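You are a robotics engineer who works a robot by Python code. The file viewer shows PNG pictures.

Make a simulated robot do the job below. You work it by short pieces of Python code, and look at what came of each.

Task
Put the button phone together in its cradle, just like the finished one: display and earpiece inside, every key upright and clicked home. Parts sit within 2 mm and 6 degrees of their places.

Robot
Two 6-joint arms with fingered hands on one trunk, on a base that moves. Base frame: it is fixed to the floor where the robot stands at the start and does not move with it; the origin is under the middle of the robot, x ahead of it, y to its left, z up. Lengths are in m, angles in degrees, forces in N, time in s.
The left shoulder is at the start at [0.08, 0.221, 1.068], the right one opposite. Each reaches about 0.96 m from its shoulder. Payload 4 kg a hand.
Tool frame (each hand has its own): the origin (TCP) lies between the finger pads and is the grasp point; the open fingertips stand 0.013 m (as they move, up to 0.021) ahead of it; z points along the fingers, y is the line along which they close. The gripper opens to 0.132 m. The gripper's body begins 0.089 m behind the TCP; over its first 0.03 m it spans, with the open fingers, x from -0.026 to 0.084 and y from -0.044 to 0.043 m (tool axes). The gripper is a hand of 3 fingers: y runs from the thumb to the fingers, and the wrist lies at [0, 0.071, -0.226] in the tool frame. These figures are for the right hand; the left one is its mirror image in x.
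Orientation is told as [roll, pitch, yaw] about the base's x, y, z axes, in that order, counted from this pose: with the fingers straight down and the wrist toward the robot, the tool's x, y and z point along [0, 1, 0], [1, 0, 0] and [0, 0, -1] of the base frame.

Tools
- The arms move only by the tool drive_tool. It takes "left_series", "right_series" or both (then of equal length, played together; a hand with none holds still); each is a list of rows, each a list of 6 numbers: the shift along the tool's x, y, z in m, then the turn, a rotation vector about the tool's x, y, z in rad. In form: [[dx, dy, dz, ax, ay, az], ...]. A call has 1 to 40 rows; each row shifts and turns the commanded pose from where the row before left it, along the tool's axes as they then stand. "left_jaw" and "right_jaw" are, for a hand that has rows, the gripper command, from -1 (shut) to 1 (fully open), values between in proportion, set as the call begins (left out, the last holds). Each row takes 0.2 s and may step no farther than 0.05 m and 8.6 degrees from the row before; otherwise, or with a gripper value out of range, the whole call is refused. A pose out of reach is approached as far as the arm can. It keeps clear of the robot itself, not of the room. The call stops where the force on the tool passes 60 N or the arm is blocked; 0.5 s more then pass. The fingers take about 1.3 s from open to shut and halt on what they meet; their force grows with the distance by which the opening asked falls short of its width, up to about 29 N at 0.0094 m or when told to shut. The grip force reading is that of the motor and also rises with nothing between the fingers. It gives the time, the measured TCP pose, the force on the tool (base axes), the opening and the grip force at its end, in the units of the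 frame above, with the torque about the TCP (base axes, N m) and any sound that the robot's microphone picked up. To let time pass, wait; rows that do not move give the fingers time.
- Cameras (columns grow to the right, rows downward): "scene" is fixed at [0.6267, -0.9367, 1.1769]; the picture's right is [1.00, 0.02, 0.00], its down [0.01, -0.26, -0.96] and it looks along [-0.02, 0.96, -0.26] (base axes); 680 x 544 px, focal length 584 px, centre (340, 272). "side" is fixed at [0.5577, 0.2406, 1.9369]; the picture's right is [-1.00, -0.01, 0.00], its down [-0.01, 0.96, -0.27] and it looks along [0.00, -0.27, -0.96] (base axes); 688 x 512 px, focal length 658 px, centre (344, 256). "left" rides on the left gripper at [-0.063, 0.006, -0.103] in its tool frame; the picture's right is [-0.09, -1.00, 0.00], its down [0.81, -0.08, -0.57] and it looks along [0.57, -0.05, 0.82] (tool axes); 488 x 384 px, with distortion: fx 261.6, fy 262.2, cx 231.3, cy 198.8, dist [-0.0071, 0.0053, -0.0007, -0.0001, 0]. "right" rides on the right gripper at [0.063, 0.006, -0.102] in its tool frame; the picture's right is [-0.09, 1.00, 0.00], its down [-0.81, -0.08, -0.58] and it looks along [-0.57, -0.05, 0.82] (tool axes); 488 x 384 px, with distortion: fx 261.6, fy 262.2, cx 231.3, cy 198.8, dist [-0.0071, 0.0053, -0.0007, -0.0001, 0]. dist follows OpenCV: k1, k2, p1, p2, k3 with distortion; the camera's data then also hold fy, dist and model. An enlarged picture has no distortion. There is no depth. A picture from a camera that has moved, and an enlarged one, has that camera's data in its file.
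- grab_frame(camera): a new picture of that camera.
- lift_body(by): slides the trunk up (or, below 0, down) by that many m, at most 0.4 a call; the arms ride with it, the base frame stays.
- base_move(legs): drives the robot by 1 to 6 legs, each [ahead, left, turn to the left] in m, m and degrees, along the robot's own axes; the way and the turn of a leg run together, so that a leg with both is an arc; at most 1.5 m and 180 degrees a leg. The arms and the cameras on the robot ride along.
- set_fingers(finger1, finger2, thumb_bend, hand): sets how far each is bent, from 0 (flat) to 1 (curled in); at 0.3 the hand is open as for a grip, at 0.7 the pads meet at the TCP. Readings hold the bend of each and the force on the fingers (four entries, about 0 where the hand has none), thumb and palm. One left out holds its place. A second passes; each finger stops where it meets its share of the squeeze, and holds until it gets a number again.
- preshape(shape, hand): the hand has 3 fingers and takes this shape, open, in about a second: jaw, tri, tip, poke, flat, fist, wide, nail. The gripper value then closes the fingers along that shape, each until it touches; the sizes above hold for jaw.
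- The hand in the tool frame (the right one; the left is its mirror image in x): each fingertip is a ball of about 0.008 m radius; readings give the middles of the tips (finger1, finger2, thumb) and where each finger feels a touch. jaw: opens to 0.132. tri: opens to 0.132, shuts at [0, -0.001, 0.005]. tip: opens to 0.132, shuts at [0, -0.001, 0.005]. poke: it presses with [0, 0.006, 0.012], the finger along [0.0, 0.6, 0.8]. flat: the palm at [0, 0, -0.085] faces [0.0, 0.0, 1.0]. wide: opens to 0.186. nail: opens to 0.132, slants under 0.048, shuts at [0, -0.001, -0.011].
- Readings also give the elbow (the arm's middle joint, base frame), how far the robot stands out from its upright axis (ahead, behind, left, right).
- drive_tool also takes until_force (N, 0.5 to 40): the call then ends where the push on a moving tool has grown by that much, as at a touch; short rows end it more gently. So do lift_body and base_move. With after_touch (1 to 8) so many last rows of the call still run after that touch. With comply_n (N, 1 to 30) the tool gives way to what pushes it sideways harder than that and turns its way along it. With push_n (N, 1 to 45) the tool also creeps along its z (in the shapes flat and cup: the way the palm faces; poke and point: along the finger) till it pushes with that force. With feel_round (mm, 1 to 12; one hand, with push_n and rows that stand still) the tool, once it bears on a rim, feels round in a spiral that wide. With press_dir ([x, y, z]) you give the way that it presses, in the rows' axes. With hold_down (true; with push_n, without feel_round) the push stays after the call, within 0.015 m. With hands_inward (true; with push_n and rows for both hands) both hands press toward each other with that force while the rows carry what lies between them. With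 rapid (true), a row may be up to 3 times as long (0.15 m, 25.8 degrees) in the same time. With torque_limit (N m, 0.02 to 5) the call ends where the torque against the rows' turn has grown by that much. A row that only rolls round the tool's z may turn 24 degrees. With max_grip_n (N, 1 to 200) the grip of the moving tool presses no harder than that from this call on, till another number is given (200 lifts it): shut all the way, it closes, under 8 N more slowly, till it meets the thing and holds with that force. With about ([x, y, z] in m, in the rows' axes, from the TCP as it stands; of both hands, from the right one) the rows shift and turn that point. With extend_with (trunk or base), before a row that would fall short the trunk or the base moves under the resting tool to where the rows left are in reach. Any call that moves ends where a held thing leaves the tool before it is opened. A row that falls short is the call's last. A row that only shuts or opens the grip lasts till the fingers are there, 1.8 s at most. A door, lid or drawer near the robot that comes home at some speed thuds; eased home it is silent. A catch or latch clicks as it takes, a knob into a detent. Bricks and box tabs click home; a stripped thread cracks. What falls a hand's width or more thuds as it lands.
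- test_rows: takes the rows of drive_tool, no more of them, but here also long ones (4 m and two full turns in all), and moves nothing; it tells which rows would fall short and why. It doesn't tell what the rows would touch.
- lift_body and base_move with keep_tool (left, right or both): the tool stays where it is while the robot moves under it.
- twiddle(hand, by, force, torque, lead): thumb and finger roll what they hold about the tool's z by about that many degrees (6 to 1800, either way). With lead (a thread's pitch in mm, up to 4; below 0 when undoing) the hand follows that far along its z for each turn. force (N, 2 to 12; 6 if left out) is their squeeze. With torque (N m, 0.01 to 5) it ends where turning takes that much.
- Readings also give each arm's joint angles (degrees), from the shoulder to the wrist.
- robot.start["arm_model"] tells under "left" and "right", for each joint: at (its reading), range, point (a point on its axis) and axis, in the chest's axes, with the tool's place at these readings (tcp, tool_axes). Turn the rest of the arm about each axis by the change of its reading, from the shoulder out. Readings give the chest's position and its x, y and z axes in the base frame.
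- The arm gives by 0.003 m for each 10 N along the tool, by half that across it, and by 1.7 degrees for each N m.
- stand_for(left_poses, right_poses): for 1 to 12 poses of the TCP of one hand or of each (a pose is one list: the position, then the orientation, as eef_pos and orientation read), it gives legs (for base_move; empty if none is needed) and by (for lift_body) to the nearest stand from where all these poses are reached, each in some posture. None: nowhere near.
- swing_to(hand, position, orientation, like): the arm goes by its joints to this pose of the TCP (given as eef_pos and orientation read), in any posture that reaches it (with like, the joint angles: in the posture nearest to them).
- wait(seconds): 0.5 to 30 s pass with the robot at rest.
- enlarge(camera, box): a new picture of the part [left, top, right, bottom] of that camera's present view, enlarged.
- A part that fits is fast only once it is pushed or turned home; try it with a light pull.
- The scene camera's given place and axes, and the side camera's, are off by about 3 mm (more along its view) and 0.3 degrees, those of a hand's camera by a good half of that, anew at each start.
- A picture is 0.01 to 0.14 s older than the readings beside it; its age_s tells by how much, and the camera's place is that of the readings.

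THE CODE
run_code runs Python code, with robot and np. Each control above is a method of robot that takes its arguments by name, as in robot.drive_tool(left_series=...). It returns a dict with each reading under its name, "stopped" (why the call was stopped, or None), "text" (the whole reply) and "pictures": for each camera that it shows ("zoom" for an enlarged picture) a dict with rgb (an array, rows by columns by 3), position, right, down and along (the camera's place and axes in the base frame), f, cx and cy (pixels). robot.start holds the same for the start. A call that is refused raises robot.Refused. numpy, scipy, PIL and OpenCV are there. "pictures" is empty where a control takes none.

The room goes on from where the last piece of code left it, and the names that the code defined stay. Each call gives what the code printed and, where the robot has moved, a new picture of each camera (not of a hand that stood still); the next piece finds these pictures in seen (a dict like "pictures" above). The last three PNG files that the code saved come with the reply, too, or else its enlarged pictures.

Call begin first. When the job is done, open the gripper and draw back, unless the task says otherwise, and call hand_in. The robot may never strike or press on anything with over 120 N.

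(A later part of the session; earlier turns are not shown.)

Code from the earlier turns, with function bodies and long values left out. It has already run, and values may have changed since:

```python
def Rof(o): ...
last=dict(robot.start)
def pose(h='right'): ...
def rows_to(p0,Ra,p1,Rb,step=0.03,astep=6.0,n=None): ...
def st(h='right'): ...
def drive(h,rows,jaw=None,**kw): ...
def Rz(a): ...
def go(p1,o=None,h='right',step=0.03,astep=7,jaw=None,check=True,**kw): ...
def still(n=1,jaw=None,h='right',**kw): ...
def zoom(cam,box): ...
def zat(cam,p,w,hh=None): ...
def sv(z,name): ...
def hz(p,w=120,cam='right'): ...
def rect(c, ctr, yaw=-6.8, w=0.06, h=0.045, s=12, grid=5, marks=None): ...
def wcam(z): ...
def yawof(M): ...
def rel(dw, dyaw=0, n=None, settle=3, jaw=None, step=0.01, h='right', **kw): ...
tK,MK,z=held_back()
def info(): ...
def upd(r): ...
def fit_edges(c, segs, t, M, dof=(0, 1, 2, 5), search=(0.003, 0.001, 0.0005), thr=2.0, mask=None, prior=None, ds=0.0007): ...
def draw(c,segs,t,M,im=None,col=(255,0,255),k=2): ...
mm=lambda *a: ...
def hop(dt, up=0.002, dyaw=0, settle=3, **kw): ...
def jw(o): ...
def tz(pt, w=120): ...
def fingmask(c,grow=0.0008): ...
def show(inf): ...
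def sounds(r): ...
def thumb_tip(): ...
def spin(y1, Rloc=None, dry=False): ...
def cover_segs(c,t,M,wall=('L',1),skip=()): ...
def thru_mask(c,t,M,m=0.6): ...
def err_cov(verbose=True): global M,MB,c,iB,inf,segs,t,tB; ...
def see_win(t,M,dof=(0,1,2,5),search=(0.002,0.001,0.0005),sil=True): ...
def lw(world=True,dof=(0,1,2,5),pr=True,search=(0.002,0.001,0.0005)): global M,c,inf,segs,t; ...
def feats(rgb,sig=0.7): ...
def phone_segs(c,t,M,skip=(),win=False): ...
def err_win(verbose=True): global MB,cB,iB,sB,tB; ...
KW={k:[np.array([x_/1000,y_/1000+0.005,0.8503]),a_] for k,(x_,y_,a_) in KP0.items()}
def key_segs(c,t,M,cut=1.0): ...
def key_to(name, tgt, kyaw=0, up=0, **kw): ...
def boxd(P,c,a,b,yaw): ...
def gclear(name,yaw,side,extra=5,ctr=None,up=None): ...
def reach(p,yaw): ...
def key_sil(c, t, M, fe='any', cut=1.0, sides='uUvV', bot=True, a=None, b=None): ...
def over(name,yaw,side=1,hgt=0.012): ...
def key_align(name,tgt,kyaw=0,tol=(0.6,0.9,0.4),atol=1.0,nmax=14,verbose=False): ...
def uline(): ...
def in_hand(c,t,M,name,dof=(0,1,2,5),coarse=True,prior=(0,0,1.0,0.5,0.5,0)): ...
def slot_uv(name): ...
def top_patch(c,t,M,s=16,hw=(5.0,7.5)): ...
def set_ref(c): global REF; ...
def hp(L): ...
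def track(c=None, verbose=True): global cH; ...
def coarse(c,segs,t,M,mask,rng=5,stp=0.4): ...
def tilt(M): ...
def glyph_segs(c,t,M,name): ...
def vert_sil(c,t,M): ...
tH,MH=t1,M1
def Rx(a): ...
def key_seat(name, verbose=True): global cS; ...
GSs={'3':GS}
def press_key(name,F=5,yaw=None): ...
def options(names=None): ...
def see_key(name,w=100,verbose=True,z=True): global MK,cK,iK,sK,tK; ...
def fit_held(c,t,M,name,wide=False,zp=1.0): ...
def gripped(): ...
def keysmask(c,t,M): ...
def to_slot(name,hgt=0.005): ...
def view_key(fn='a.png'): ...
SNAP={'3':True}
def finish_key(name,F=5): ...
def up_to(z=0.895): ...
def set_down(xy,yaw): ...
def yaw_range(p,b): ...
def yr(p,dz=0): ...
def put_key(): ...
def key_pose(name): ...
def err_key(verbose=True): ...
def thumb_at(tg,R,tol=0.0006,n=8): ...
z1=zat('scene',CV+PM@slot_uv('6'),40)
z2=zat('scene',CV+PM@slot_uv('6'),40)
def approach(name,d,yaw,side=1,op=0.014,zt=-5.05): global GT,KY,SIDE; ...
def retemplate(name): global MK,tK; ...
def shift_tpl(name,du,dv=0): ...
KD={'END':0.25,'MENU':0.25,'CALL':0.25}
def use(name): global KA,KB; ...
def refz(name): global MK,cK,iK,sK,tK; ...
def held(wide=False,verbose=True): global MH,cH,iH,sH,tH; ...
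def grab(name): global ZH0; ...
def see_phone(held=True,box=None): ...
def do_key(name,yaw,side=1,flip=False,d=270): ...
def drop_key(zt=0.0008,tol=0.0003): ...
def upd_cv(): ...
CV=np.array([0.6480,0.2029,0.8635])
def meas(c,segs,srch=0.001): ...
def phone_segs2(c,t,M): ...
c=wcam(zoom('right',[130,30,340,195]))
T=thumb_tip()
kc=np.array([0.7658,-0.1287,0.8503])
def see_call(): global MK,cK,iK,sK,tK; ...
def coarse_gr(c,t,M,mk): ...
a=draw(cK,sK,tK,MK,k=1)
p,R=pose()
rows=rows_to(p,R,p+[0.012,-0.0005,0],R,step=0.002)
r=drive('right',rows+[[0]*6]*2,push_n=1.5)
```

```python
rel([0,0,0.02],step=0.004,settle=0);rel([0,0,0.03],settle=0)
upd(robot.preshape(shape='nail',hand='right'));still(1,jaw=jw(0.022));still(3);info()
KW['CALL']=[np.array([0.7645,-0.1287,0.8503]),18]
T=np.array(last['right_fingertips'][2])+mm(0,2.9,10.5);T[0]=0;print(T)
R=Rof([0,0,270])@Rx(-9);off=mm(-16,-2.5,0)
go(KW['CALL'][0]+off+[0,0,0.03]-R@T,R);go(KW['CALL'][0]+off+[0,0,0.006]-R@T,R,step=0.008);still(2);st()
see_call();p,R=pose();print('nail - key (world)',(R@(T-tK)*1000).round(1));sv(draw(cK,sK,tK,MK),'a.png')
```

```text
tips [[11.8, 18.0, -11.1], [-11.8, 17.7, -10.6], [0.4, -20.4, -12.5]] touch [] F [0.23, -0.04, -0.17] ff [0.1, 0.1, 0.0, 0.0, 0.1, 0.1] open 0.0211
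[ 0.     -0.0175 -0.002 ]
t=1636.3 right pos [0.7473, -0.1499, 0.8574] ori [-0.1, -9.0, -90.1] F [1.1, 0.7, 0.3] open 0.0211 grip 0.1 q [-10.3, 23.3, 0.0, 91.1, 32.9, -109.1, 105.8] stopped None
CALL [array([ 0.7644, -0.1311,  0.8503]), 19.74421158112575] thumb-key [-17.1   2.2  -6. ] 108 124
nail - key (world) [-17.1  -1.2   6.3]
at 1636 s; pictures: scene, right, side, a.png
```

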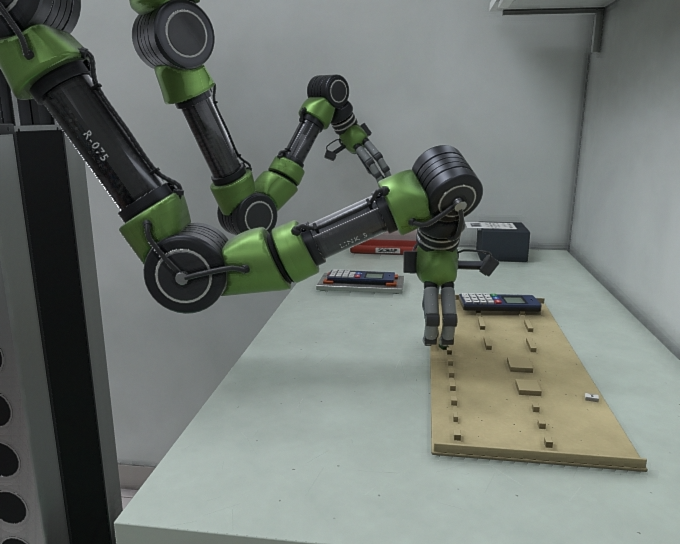

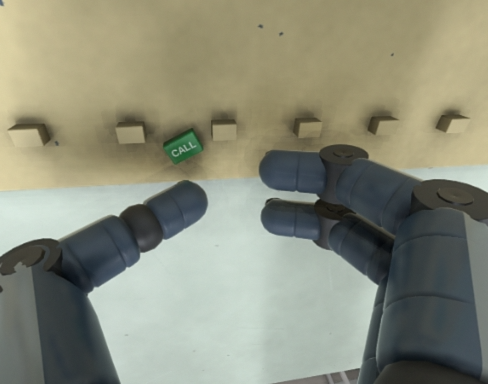

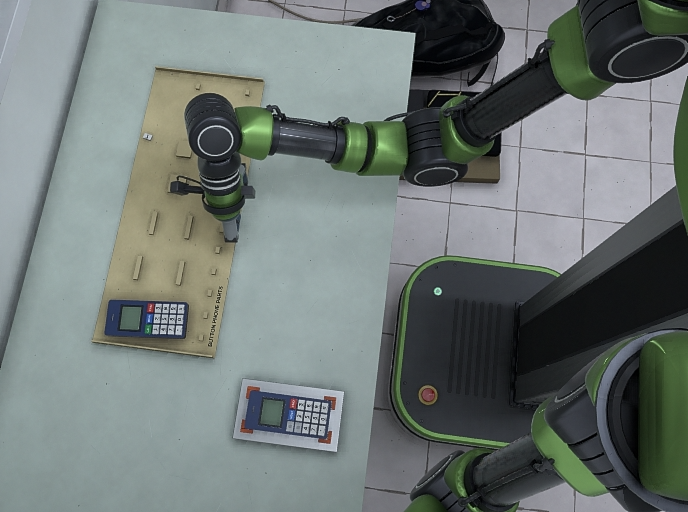

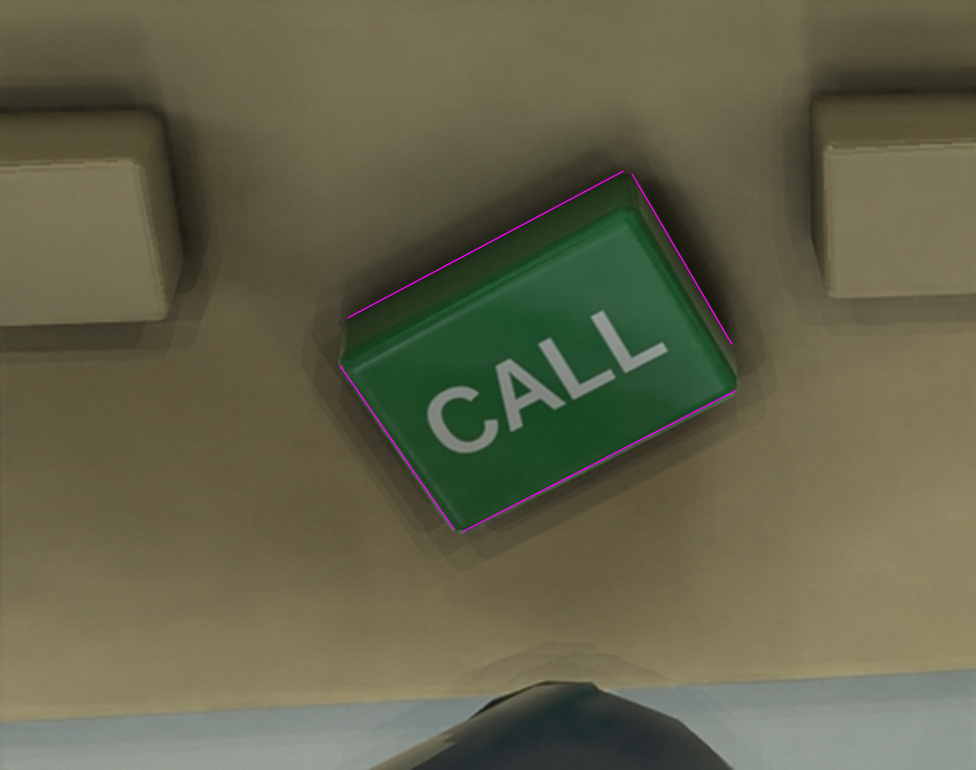

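```python
r=rel([0,-0.001,-0.0093],step=0.0015,until_force=2);see_call();p,R=pose();print('nail - key',(R@(T-tK)*1000).round(1));info()
ims=[]
for k,dx in enumerate((0.014,0.012)):
    if r['stopped']:break
    n0=pose()[0]+pose()[1]@T
    r=rel([dx,0,0],step=0.002,until_force=2);p,R=pose();KW['CALL'][0][0]=(p+R@T)[0]+0.0108
    see_call();print('nail - key',(R@(T-tK)*1000).round(1),last['right_finger forces']);ims.append(draw(cK,sK,tK,MK,k=1))
sv(np.hstack(ims),'a.png')
```

```text
CALL [array([ 0.7655, -0.1298,  0.8503]), 19.473714006017232] thumb-key [-17.1   1.8   2.3] 119 132
nail - key [-17.1  -2.1  -2. ]
  tips [[11.8, 18.0, -11.1], [-11.8, 17.7, -10.6], [0.4, -20.4, -12.5]] touch [] F [-0.05, -0.08, 0.04] ff [0.1, 0.1, 0.0, 0.0, 0.1, 0.1] open 0.0211
CALL [array([ 0.7714, -0.1283,  0.8503]), 15.591419034376056] thumb-key [-9.5  3.   3. ] 13 60
nail - key [-9.5 -3.4 -2.5] [0.0, 0.0, 0.0, 0.0, 0.0, 0.0]
CALL [array([ 0.7842, -0.1277,  0.8503]), 14.843399781224479] thumb-key [-9.4  4.7  2.7] 11 56
nail - key [-9.4 -5.  -2. ] [0.0, 0.0, 0.1, 0.0, 0.0, 0.0]
at 1643 s; pictures: scene, right, side, a.png
```

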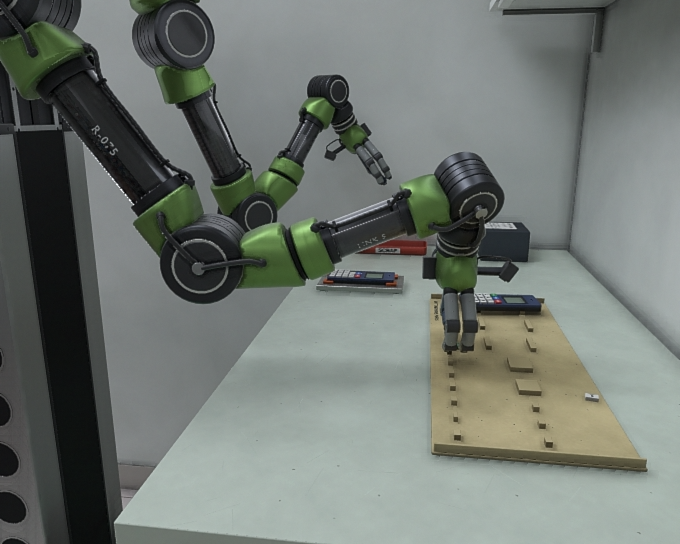

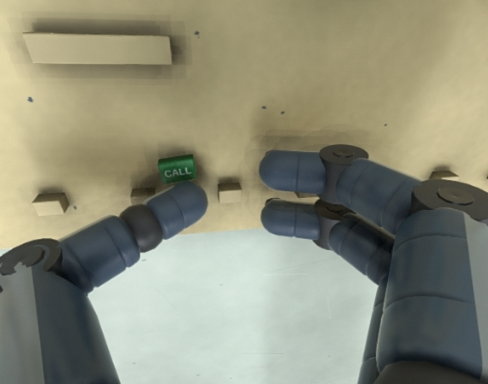

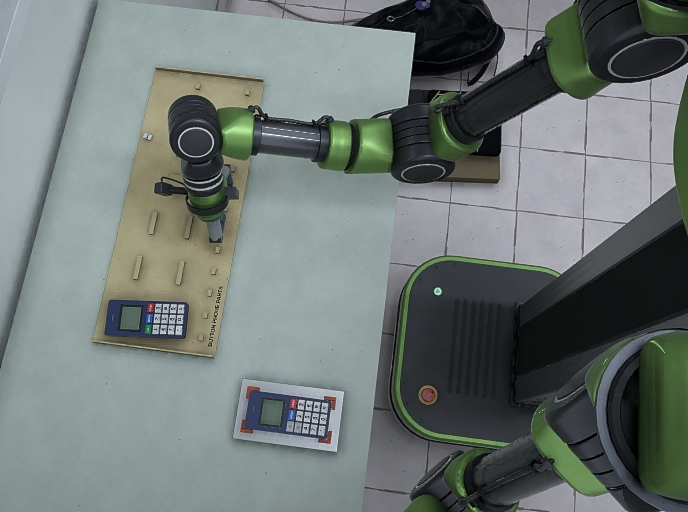

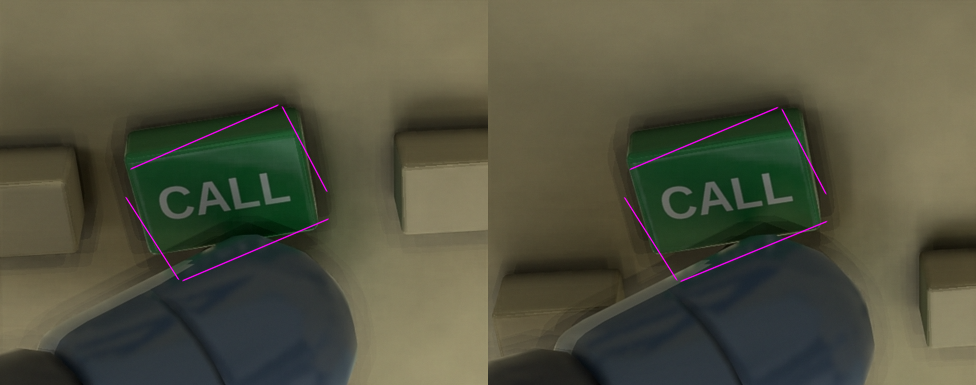

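```python
r=rel([0.019,0,0],step=0.002,until_force=2);p,R=pose();n=p+R@T
rel([-0.003,0,0],step=0.002,settle=0);rel([0,0,0.02],step=0.005,settle=0)
KW['CALL']=[np.array([n[0]+0.0107,n[1]+0.004,0.8503]),0.5];print(KW['CALL'])
up_to(0.885);still(1,jaw=jw(0.014));over('CALL',260,1,hgt=0.014);see_call();sv(draw(cK,sK,tK,MK),'a.png')
p,R=pose()
for fe in ('gr','any'):
    t,M,i_=fit_edges(cK,key_sil(cK,tK,MK,fe,cut=0.5),tK,MK,dof=(0,1,2,5),search=(0.0004,0.0003),mask=fingmask(cK,0.0005),thr=2,ds=0.0002);print(fe,(t*1000).round(2),(p+R@t).round(4),show(i_))
print(gclear('CALL',KW['CALL'][1]+260,1))
```

```text
[array([ 0.803 , -0.1296,  0.8503]), 0.5]
CALL [array([ 0.8044, -0.1281,  0.8503]), 0.21303660841807784] thumb-key [ -7.1 -13.7 -12.8] 102 132
gr [ 7.59 -3.65  9.83] [ 0.8048 -0.1283  0.8513] {'n': 190, 'N': 190, 'med': 0.1, 'inl': 155, 'per': {0: (0.0, 60), 1: (0.0, 60), 2: (-0.49, 35), 3: (-0.01, 35)}}
any [ 7.55 -3.67  9.93] [ 0.8048 -0.1283  0.8512] {'n': 190, 'N': 190, 'med': 0.11, 'inl': 158, 'per': {0: (0.01, 60), 1: (0.01, 60), 2: (-0.42, 35), 3: (-0.01, 35)}}
(np.float64(5.507480031135018), 'free', (768, -147))
at 1652 s; pictures: scene, right, side, a.png
```

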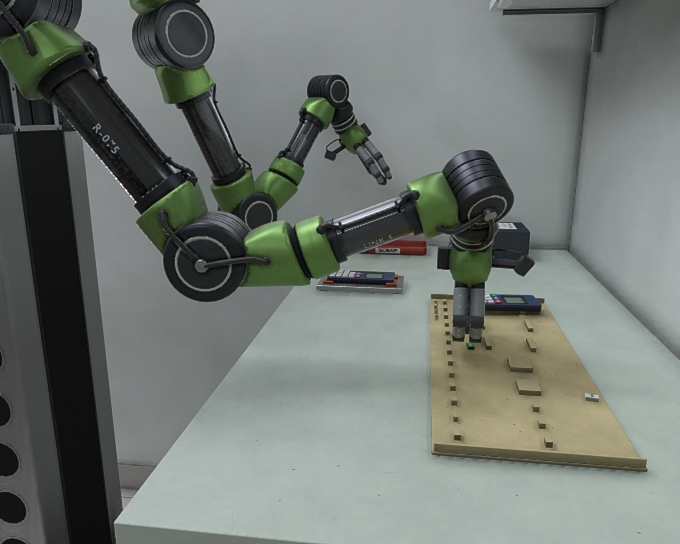

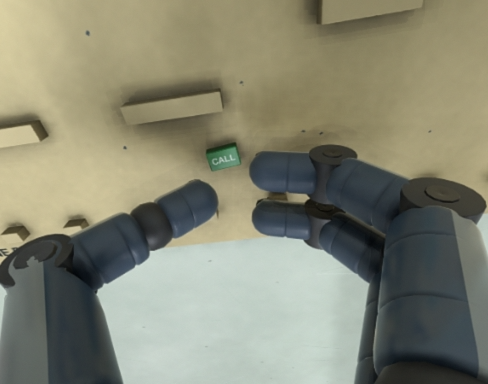

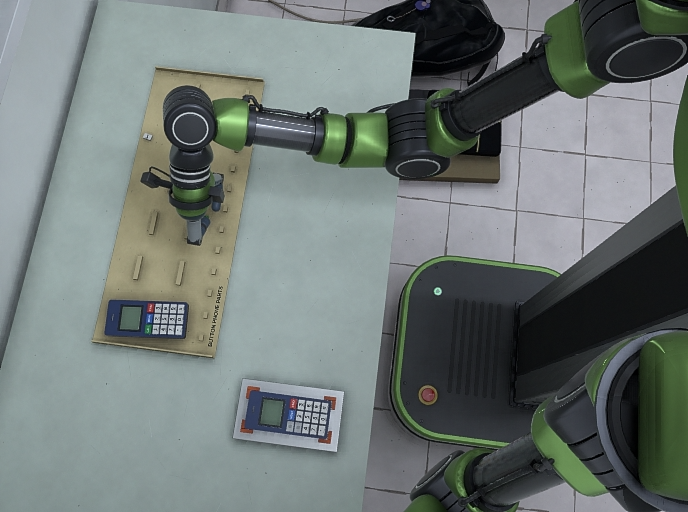

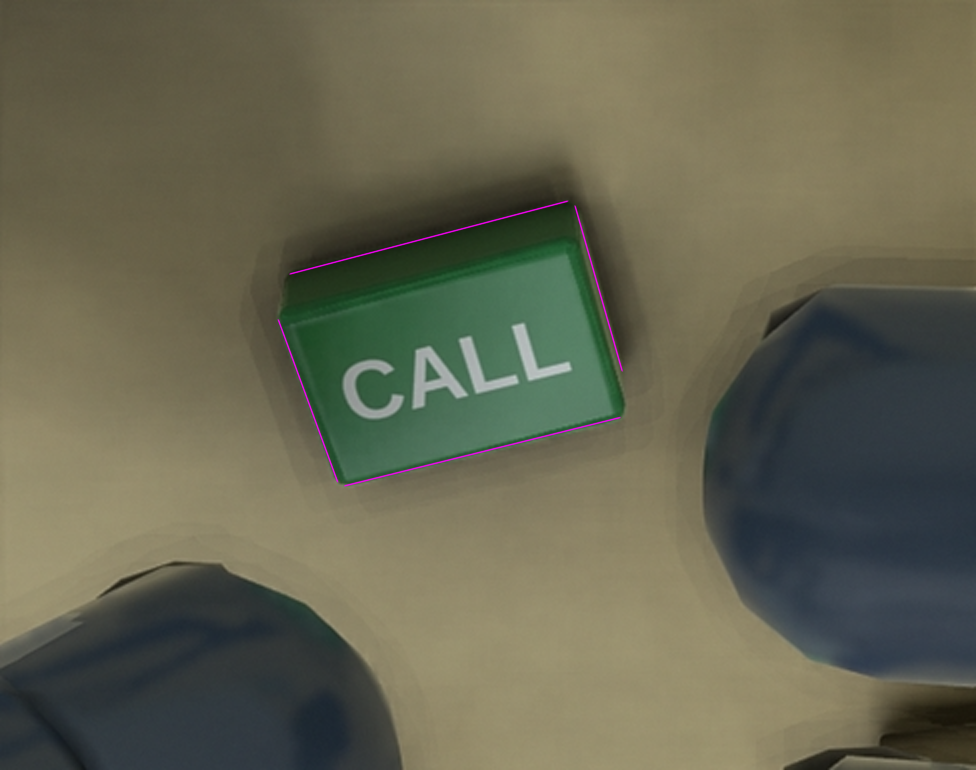

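```python
KD['CALL']=0.2;use('CALL');p,R=pose();R=Rof([0,0,270]);go(KW['CALL'][0]-R@mm(8,-1,9),R);still(2)
dzs=[]
for i in range(6):
    try:see_key('CALL',verbose=False);dzs.append(iK['dz']);print((tK*1000).round(2),round(yawof(MK),1),iK['dz'],iK['inl'],iK['n'],{a:float(b[0]) for a,b in iK['per'].items()})
    except AssertionError as e:print(e)
    if i<5:hop(mm(0,0,0),up=0.003)
print(np.mean(dzs));sv(draw(cK,sK,tK,MK),'a.png')
```

```text
[ 8.56 -1.03  8.92] 0.1 -0.89 190 190 {0: 0.01, 1: 0.01, 2: -0.01, 3: -0.03}
[ 8.23 -0.43  8.89] 0.1 -0.37 186 186 {0: 0.01, 1: 0.01, 2: -0.02, 3: -0.02}
[ 8.51 -0.55  9.33] 0.1 -0.31 190 190 {0: 0.01, 1: 0.01, 2: -0.02, 3: -0.02}
[ 8.53 -1.31  9.94] 0.1 -0.52 190 190 {0: 0.01, 1: 0.01, 2: -0.02, 3: -0.02}
[ 8.32 -1.29  9.31] 0.0 0.02 190 190 {0: 0.01, 1: 0.01, 2: -0.02, 3: -0.02}
[ 9.05 -1.24  9.64] 0.1 0.78 190 190 {0: 0.01, 1: 0.01, 2: -0.02, 3: -0.02}
-0.21499999999999997
at 1661 s; pictures: scene, right, side, a.png
```

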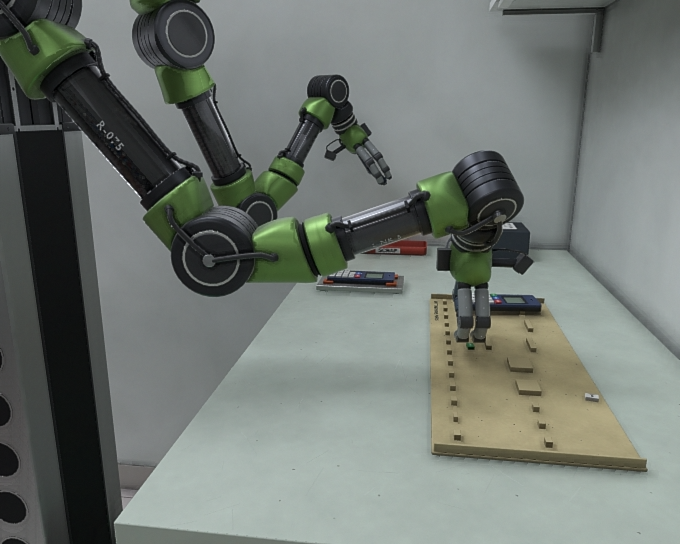

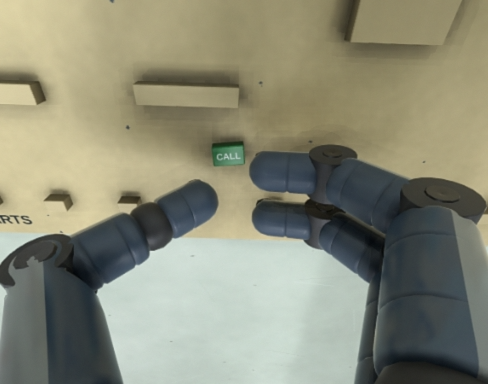

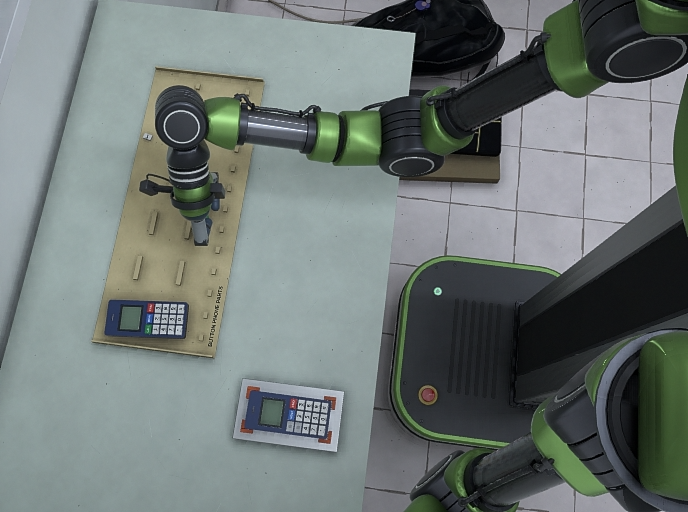

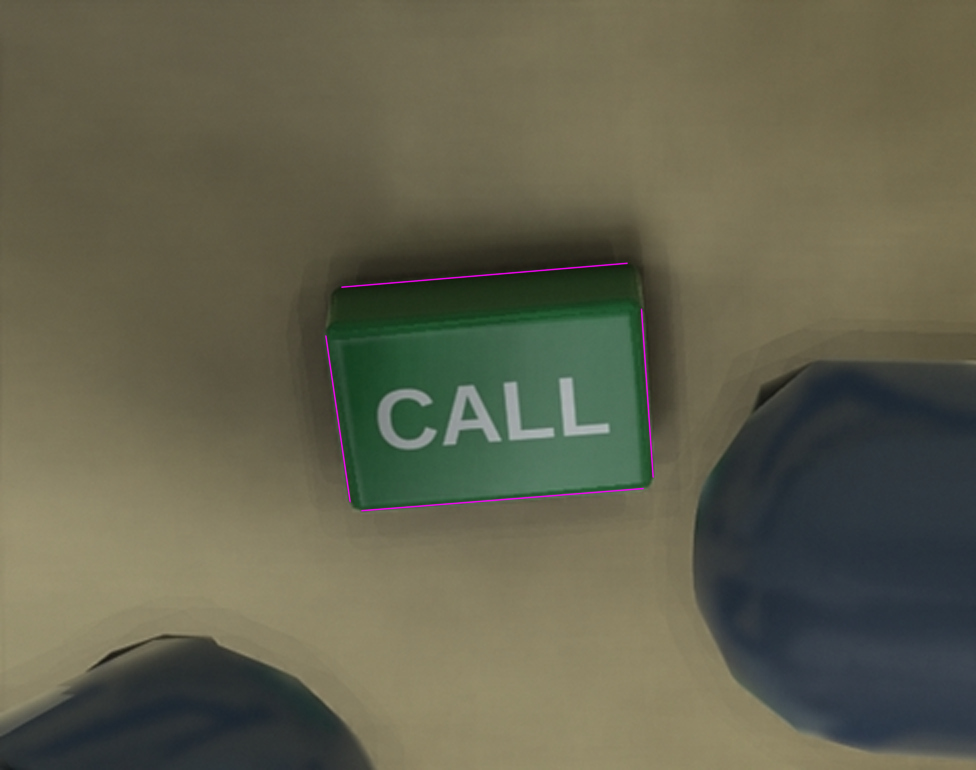

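```python
GSs['CALL']=glyph_segs(cK,tK,MK,'CALL');print(len(GSs['CALL']))
do_key('CALL',KW['CALL'][1]+265)
```

```text
183
CALL aligned 2 [ 6.13 -1.59 -5.09] -4.84 inl 502 537 touch None F [0.21, 0.31, 0.21]
  tips [[11.9, 12.0, -9.8], [-12.4, 8.7, -12.3], [0.1, -10.1, -12.3]] touch [[7.1, 7.2, -3.1], None, [4.0, -7.4, -2.7]] F [0.05, 0.13, 0.82] ff [2.8, 0.0, 0.0, 0.0, 3.7, 0.0] open 0.0045
 held CALL [ 6.24 -0.28 -4.74] [-9.75 -0.48  0.6 ] fit 370 379 0.08 ff [2.8, 0.0, 0.0, 0.0, 3.7, 0.0] open 0.0045 z was -4.73
 held CALL [ 6.61  0.03 -5.24] [-10.54  -3.16   0.88] fit 375 387 0.17 ff [2.6, 0.1, 0.1, 0.1, 2.7, 0.0] open 0.0041 z was -5.29
 held CALL [ 6.37 -0.7  -4.97] [-10.19  -4.82  -3.08] fit 350 400 0.12 ff [3.1, 0.1, 0.0, 0.1, 3.1, 0.1] open 0.0045 
 err [-3.    3.39  2.6 ] [-3.91 -4.29 -0.44] fit 305 318 0.22 F [-0.17, 0.04, -0.33] CVest [0.6481 0.2024 0.8639]
aligned after 12 [[-0.04, -0.09, 1.54, 0.07], [0.06, -0.31, 0.69, 0.15], [0.05, 0.24, 0.98, 0.06]]
 held CALL [ 6.41 -0.5  -4.73] [-9.52 -4.01  1.09] fit 369 386 0.16 ff [3.3, 0.0, 0.0, 0.1, 3.2, 0.0] open 0.0044 z was -4.47
 err [0.05 0.24 0.98] [ 0.25 -4.51  0.06] fit 213 228 0.23 F [0.05, -0.17, -0.47] CVest [0.6486 0.2045 0.8626]
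CALL seat (u,v if top is 2.9 high) [ 0.08 -0.17] yaw -0.09 410 419
  thumb [-1.   2.2  4.9] 479 499
  thumb [0.3 0.2 5.1] 526 557
STOPPED stopped in row 14 (right hand): the force on the tool changed by as much as was asked; the commanded pose now lies on the row's line, as far along as the tool got
   ['heard: snap', "stopped in row 14 (right hand): the force on the tool changed by as much as was asked; the commanded pose now lies on the row's line, as far along as the tool got"]
  tips [[12.0, 13.7, -11.6], [-11.7, 13.7, -11.2], [-0.6, -14.6, -11.6]] touch [None, None, [0.9, -12.3, -2.3]] F None ff [0.0, 0.1, 0.0, 0.0, 3.5, 0.0] open 0.0119
  thumb [-1.2 -0.2 -0.4]
CALL seat (u,v if top is 2.9 high) [-0.02 -0.07] yaw 0.08 438 446
CALL snap True
at 1708 s; pictures: scene, right, side, a.png, b.png, c.png
```

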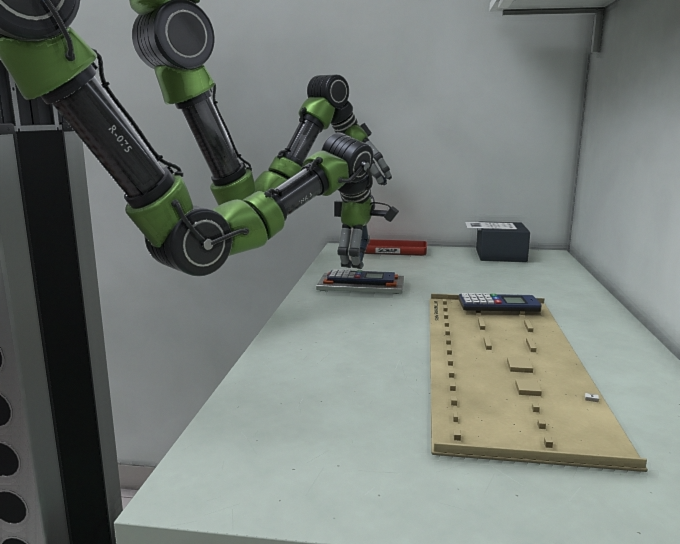

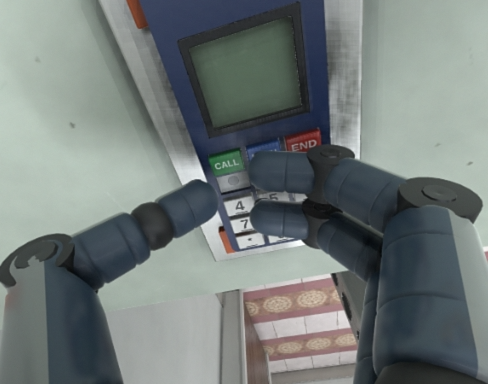

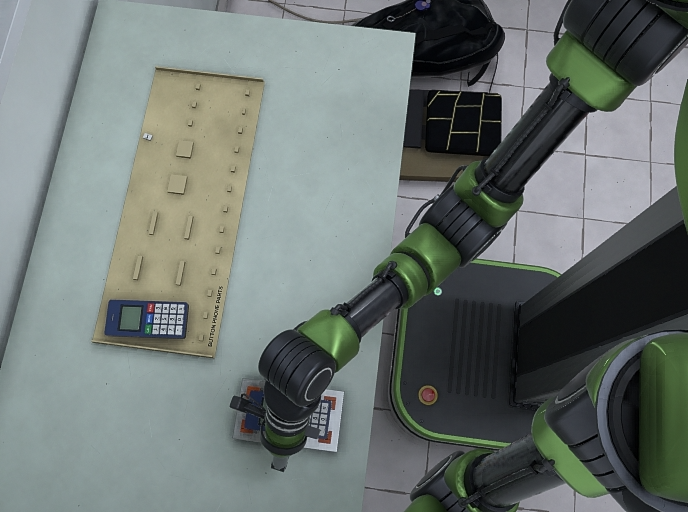

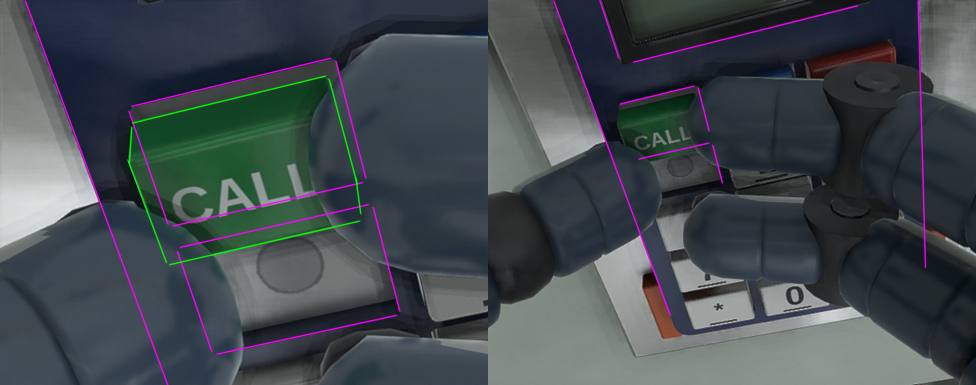

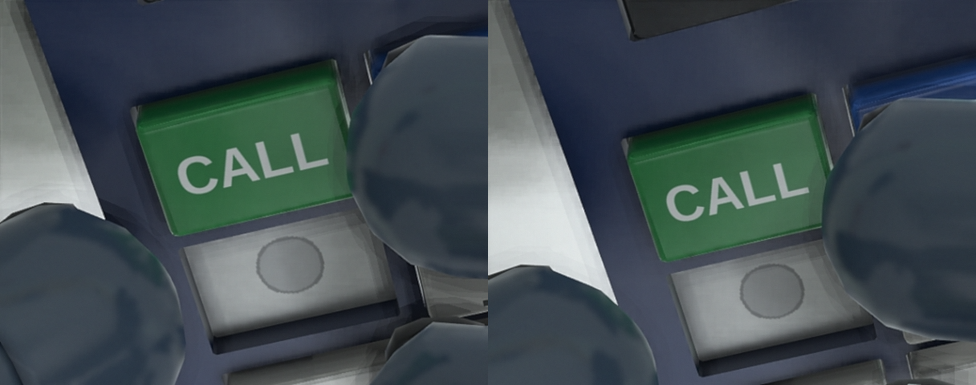

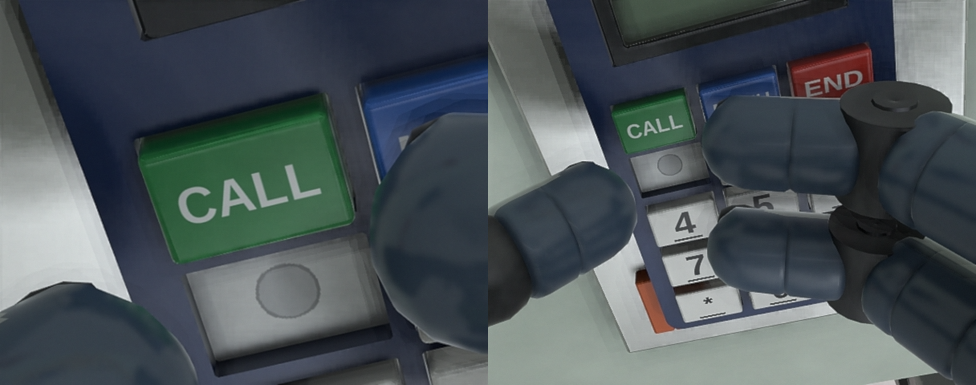

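```python
up_to(0.90);spin(150);use('1')
if approach('1',270,151,side=1):
    grab('1');up_to(0.90);spin(262.8+yawof(MH));held();to_slot('1');err_key();view_key('c.png')
```

```text
j range [ -40. -111. -116.] [ 40. -76. 121.] z 0.891 0.899
glyph points 138 dz -1.1
1 aligned 2 [ 6.21 -1.11 -5.03] -7.06 inl 467 467 touch None F [0.21, -0.66, -0.01]
  tips [[12.0, 12.3, -10.2], [-12.2, 8.3, -12.0], [-0.4, -10.6, -13.0]] touch [[7.6, 6.6, -2.6], None, [4.9, -7.9, -3.1]] F [0.03, -0.22, 0.09] ff [2.7, 0.1, 0.1, 0.1, 3.1, 0.0] open 0.0054
 held 1 [ 6.26 -0.48 -5.06] [-10.65  -0.7    0.87] fit 383 383 0.07 ff [2.7, 0.1, 0.1, 0.1, 3.1, 0.0] open 0.0054 
 held 1 [ 6.34 -0.61 -4.88] [-10.83  -2.98  -0.88] fit 356 363 0.07 ff [2.4, 0.0, 0.0, 0.0, 2.5, 0.0] open 0.0046 
j range [ -41. -111. -116.] [ 41. -67. 137.] z 0.892 0.9
 held 1 [ 6.05 -0.49 -4.32] [-9.57 -3.96  0.2 ] fit 312 360 0.24 ff [2.7, 0.1, 0.0, 0.0, 2.7, 0.0] open 0.0041 z was -3.78
 held 1 [ 6.4  -1.36 -5.08] [-9.42 -5.41 -4.27] fit 354 362 0.1 ff [3.2, 0.0, 0.1, 0.1, 3.2, 0.1] open 0.0046 
 err [0.96 1.02 4.57] [-5.1  -4.64 -0.31] fit 582 603 0.2 F [0.17, 0.28, 0.17] CVest [0.6487 0.203  0.865 ]
at 1755 s; pictures: scene, right, side, a.png, b.png, c.png
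```

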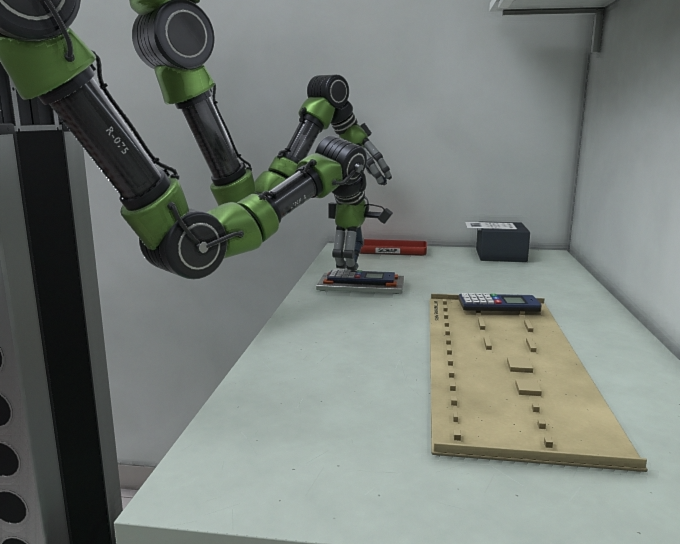

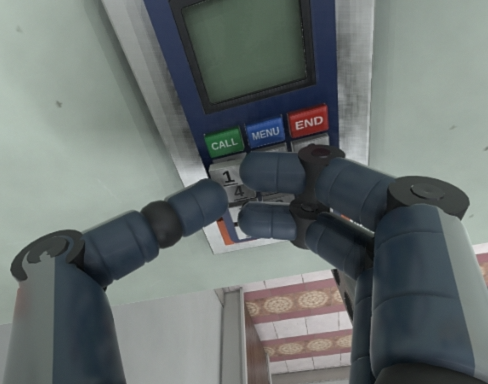

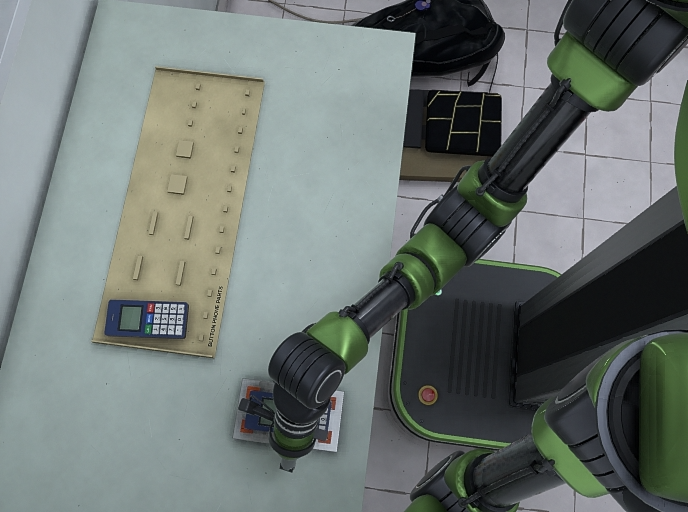

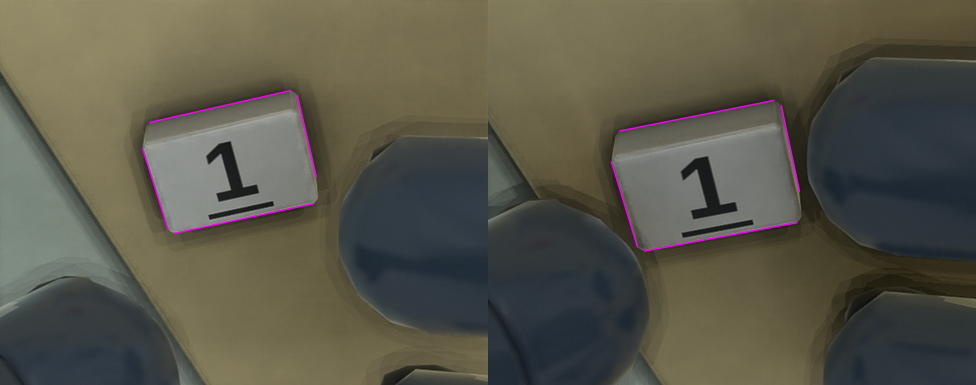

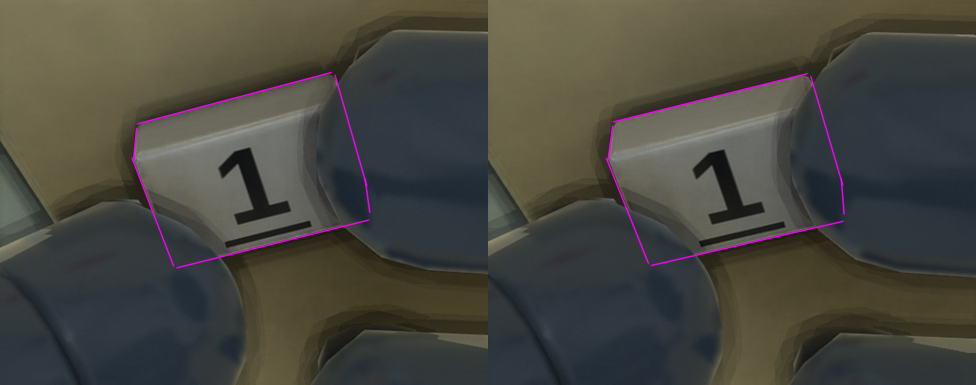

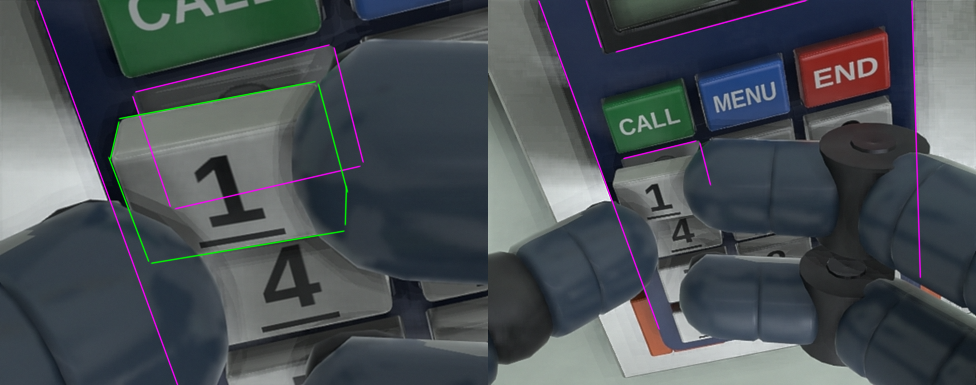

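```python
put_key();print(SNAP,len(SNAP))
```

```text
aligned after 19 [[0.47, 0.04, 2.59, -0.22], [-0.1, -0.61, 1.86, -0.27], [-0.09, -0.08, 0.41, -0.29]]
 held 1 [ 6.29 -0.77 -5.08] [-8.93 -4.51 -1.89] fit 358 359 0.08 ff [3.1, 0.1, 0.1, 0.0, 3.1, 0.0] open 0.0048 
 err [-0.09 -0.08  0.41] [-2.57 -4.16 -0.29] fit 537 553 0.2 F [-0.01, 0.18, -0.13] CVest [0.6487 0.2026 0.8638]
1 seat (u,v if top is 2.9 high) [-0.01  0.19] yaw 1.51 352 352
  thumb [-0.  -1.3  2.9] 719 726
  thumb [-1.   0.8  3.8] 687 691
  thumb [ 0.3 -0.2  3.9] 699 704
STOPPED stopped in row 14 (right hand): the force on the tool changed by as much as was asked; the commanded pose now lies on the row's line, as far along as the tool got
   ['heard: snap', "stopped in row 14 (right hand): the force on the tool changed by as much as was asked; the commanded pose now lies on the row's line, as far along as the tool got"]
  tips [[12.4, 14.2, -10.2], [-12.1, 13.1, -10.3], [0.5, -15.0, -11.6]] touch [None, None, [2.2, -13.2, -1.0]] F None ff [0.0, 0.0, 0.0, 0.0, 2.5, 0.1] open 0.0114
  thumb [0.4 0.4 0.5]
1 seat (u,v if top is 2.9 high) [-0.05  0.02] yaw 1.52 355 355
1 snap True
{'3': True, '#': True, '6': True, '9': True, 'END': True, '0': True, '5': True, '8': True, '2': True, '4': True, '*': True, 'MENU': True, '7': True, 'CALL': True, '1': True} 15
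at 1798 s; pictures: scene, right, side, a.png, b.png, c.png
```

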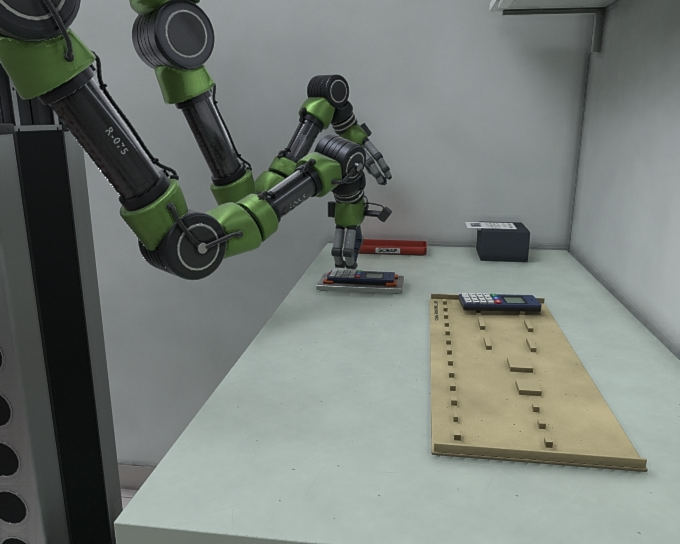

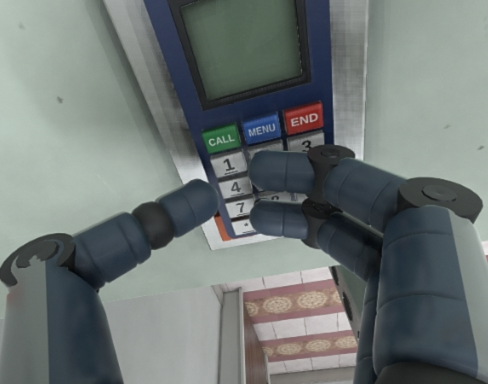

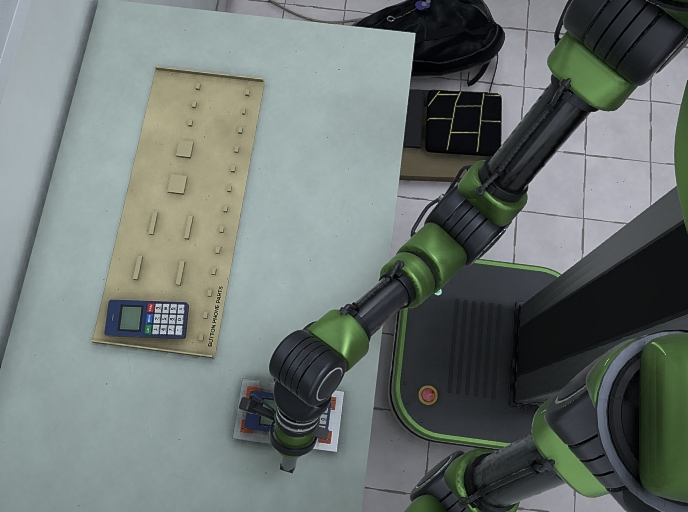

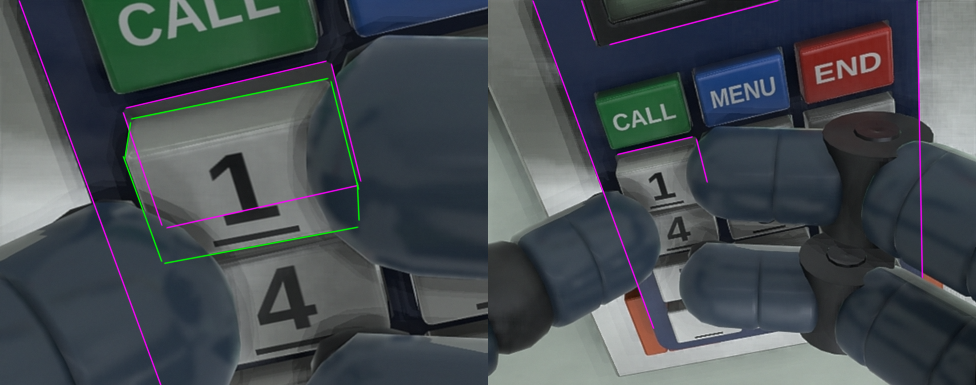

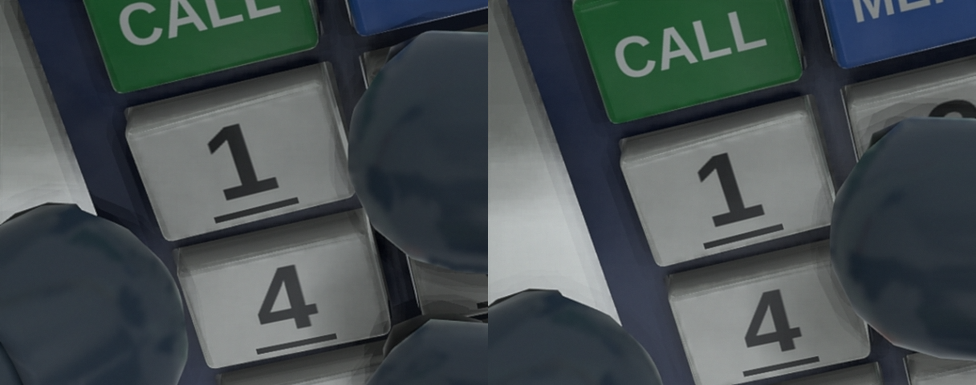

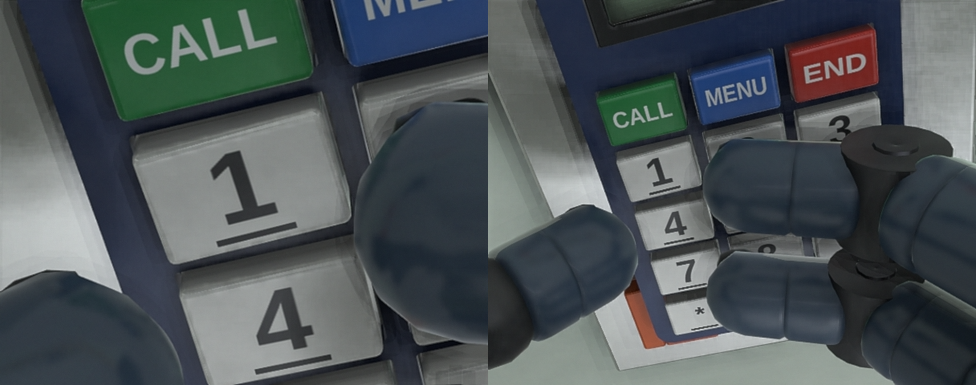

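```python
up_to(0.95);still(1,jaw=1,max_grip_n=200)
go([0.66,-0.12,1.02],245,step=0.03);still(2);st();st('left')
z1=zat('side',CV,115);z2=zat('side',[0.875,0.052,0.863],115)
sv(np.vstack([z1['rgb'],z2['rgb']]),'a.png')
s1=zat('scene',CV,100,60);s2=zat('scene',[0.875,0.052,0.863],112,67)
sv(np.vstack([s1['rgb'],s2['rgb']]),'b.png')
```

```text
Traceback (most recent call last):
  File "code168", line 2, in <module>
    go([0.66,-0.12,1.02],245,step=0.03);still(2);st();st('left')
    ~~^^^^^^^^^^^^^^^^^^^^^^^^^^^^^^^^^
  File "code22", line 17, in go
    if not ok: raise RuntimeError(msg)
               ^^^^^^^^^^^^^^^^^^^^^^^
RuntimeError: ik fail at 9/9 q=[ -10.   20.    0.  126.   40. -115.  146.] e=0.0102
at 1801 s; pictures: scene, right, side
```

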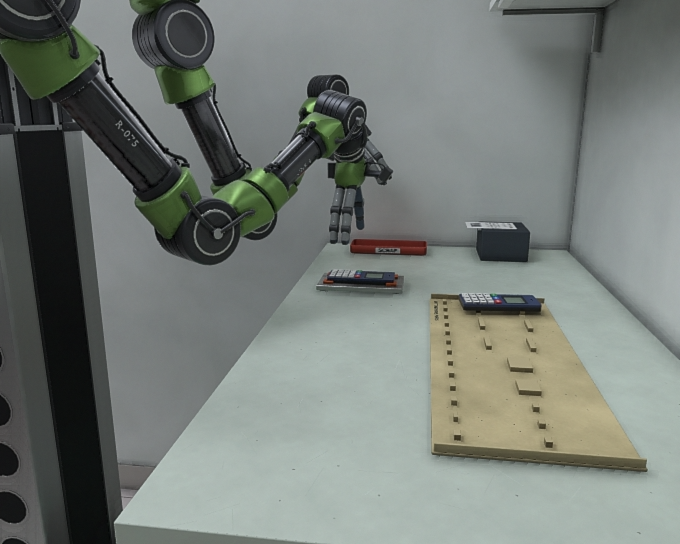

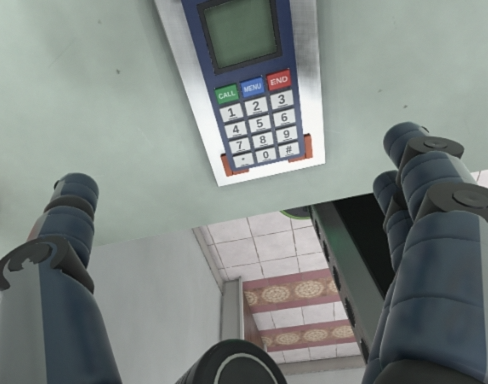

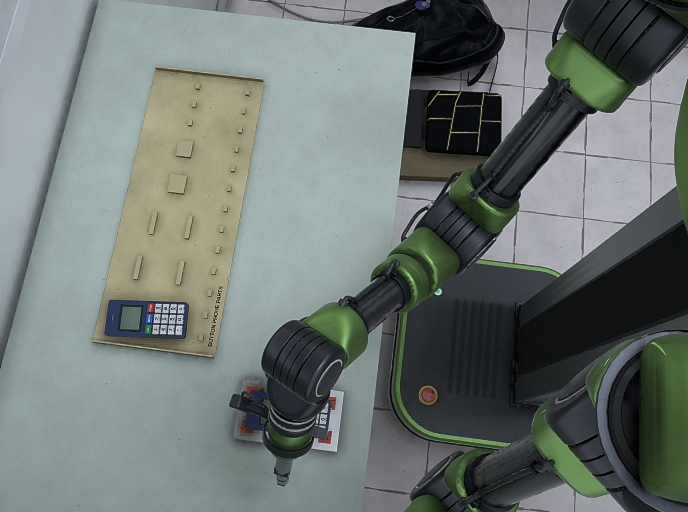

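```python
sv(hz(CV,170),'c.png')
go([0.70,-0.12,1.0],222,step=0.03);still(2);st();st('left')
z1=zat('side',CV,115);z2=zat('side',[0.875,0.052,0.863],115)
sv(np.vstack([z1['rgb'],z2['rgb']]),'a.png')
s1=zat('scene',CV,100,80);s2=zat('scene',[0.875,0.052,0.863],112,90)
sv(np.vstack([s1['rgb'][150:400],s2['rgb'][150:400]]),'b.png')
```

```text
t=1804.2 right pos [0.7014, -0.1217, 1.001] ori [0.0, -0.1, -138.0] F [-0.1, -0.8, -0.1] open 0.1311 grip 0.2 q [-13.1, 21.7, 0.0, 120.6, 23.3, -106.7, 157.8] stopped None
t=1804.2 left pos [0.7016, 0.475, 1.0284] ori [35.0, -19.7, -87.9] F [0.6, 0.0, 0.7] open 0.0102 grip 0.2 q [47.8, 16.7, 0.0, 129.0, -2.0, -109.4, -111.7] stopped None
at 1804 s; pictures: scene, right, side, c.png, a.png, b.png
```

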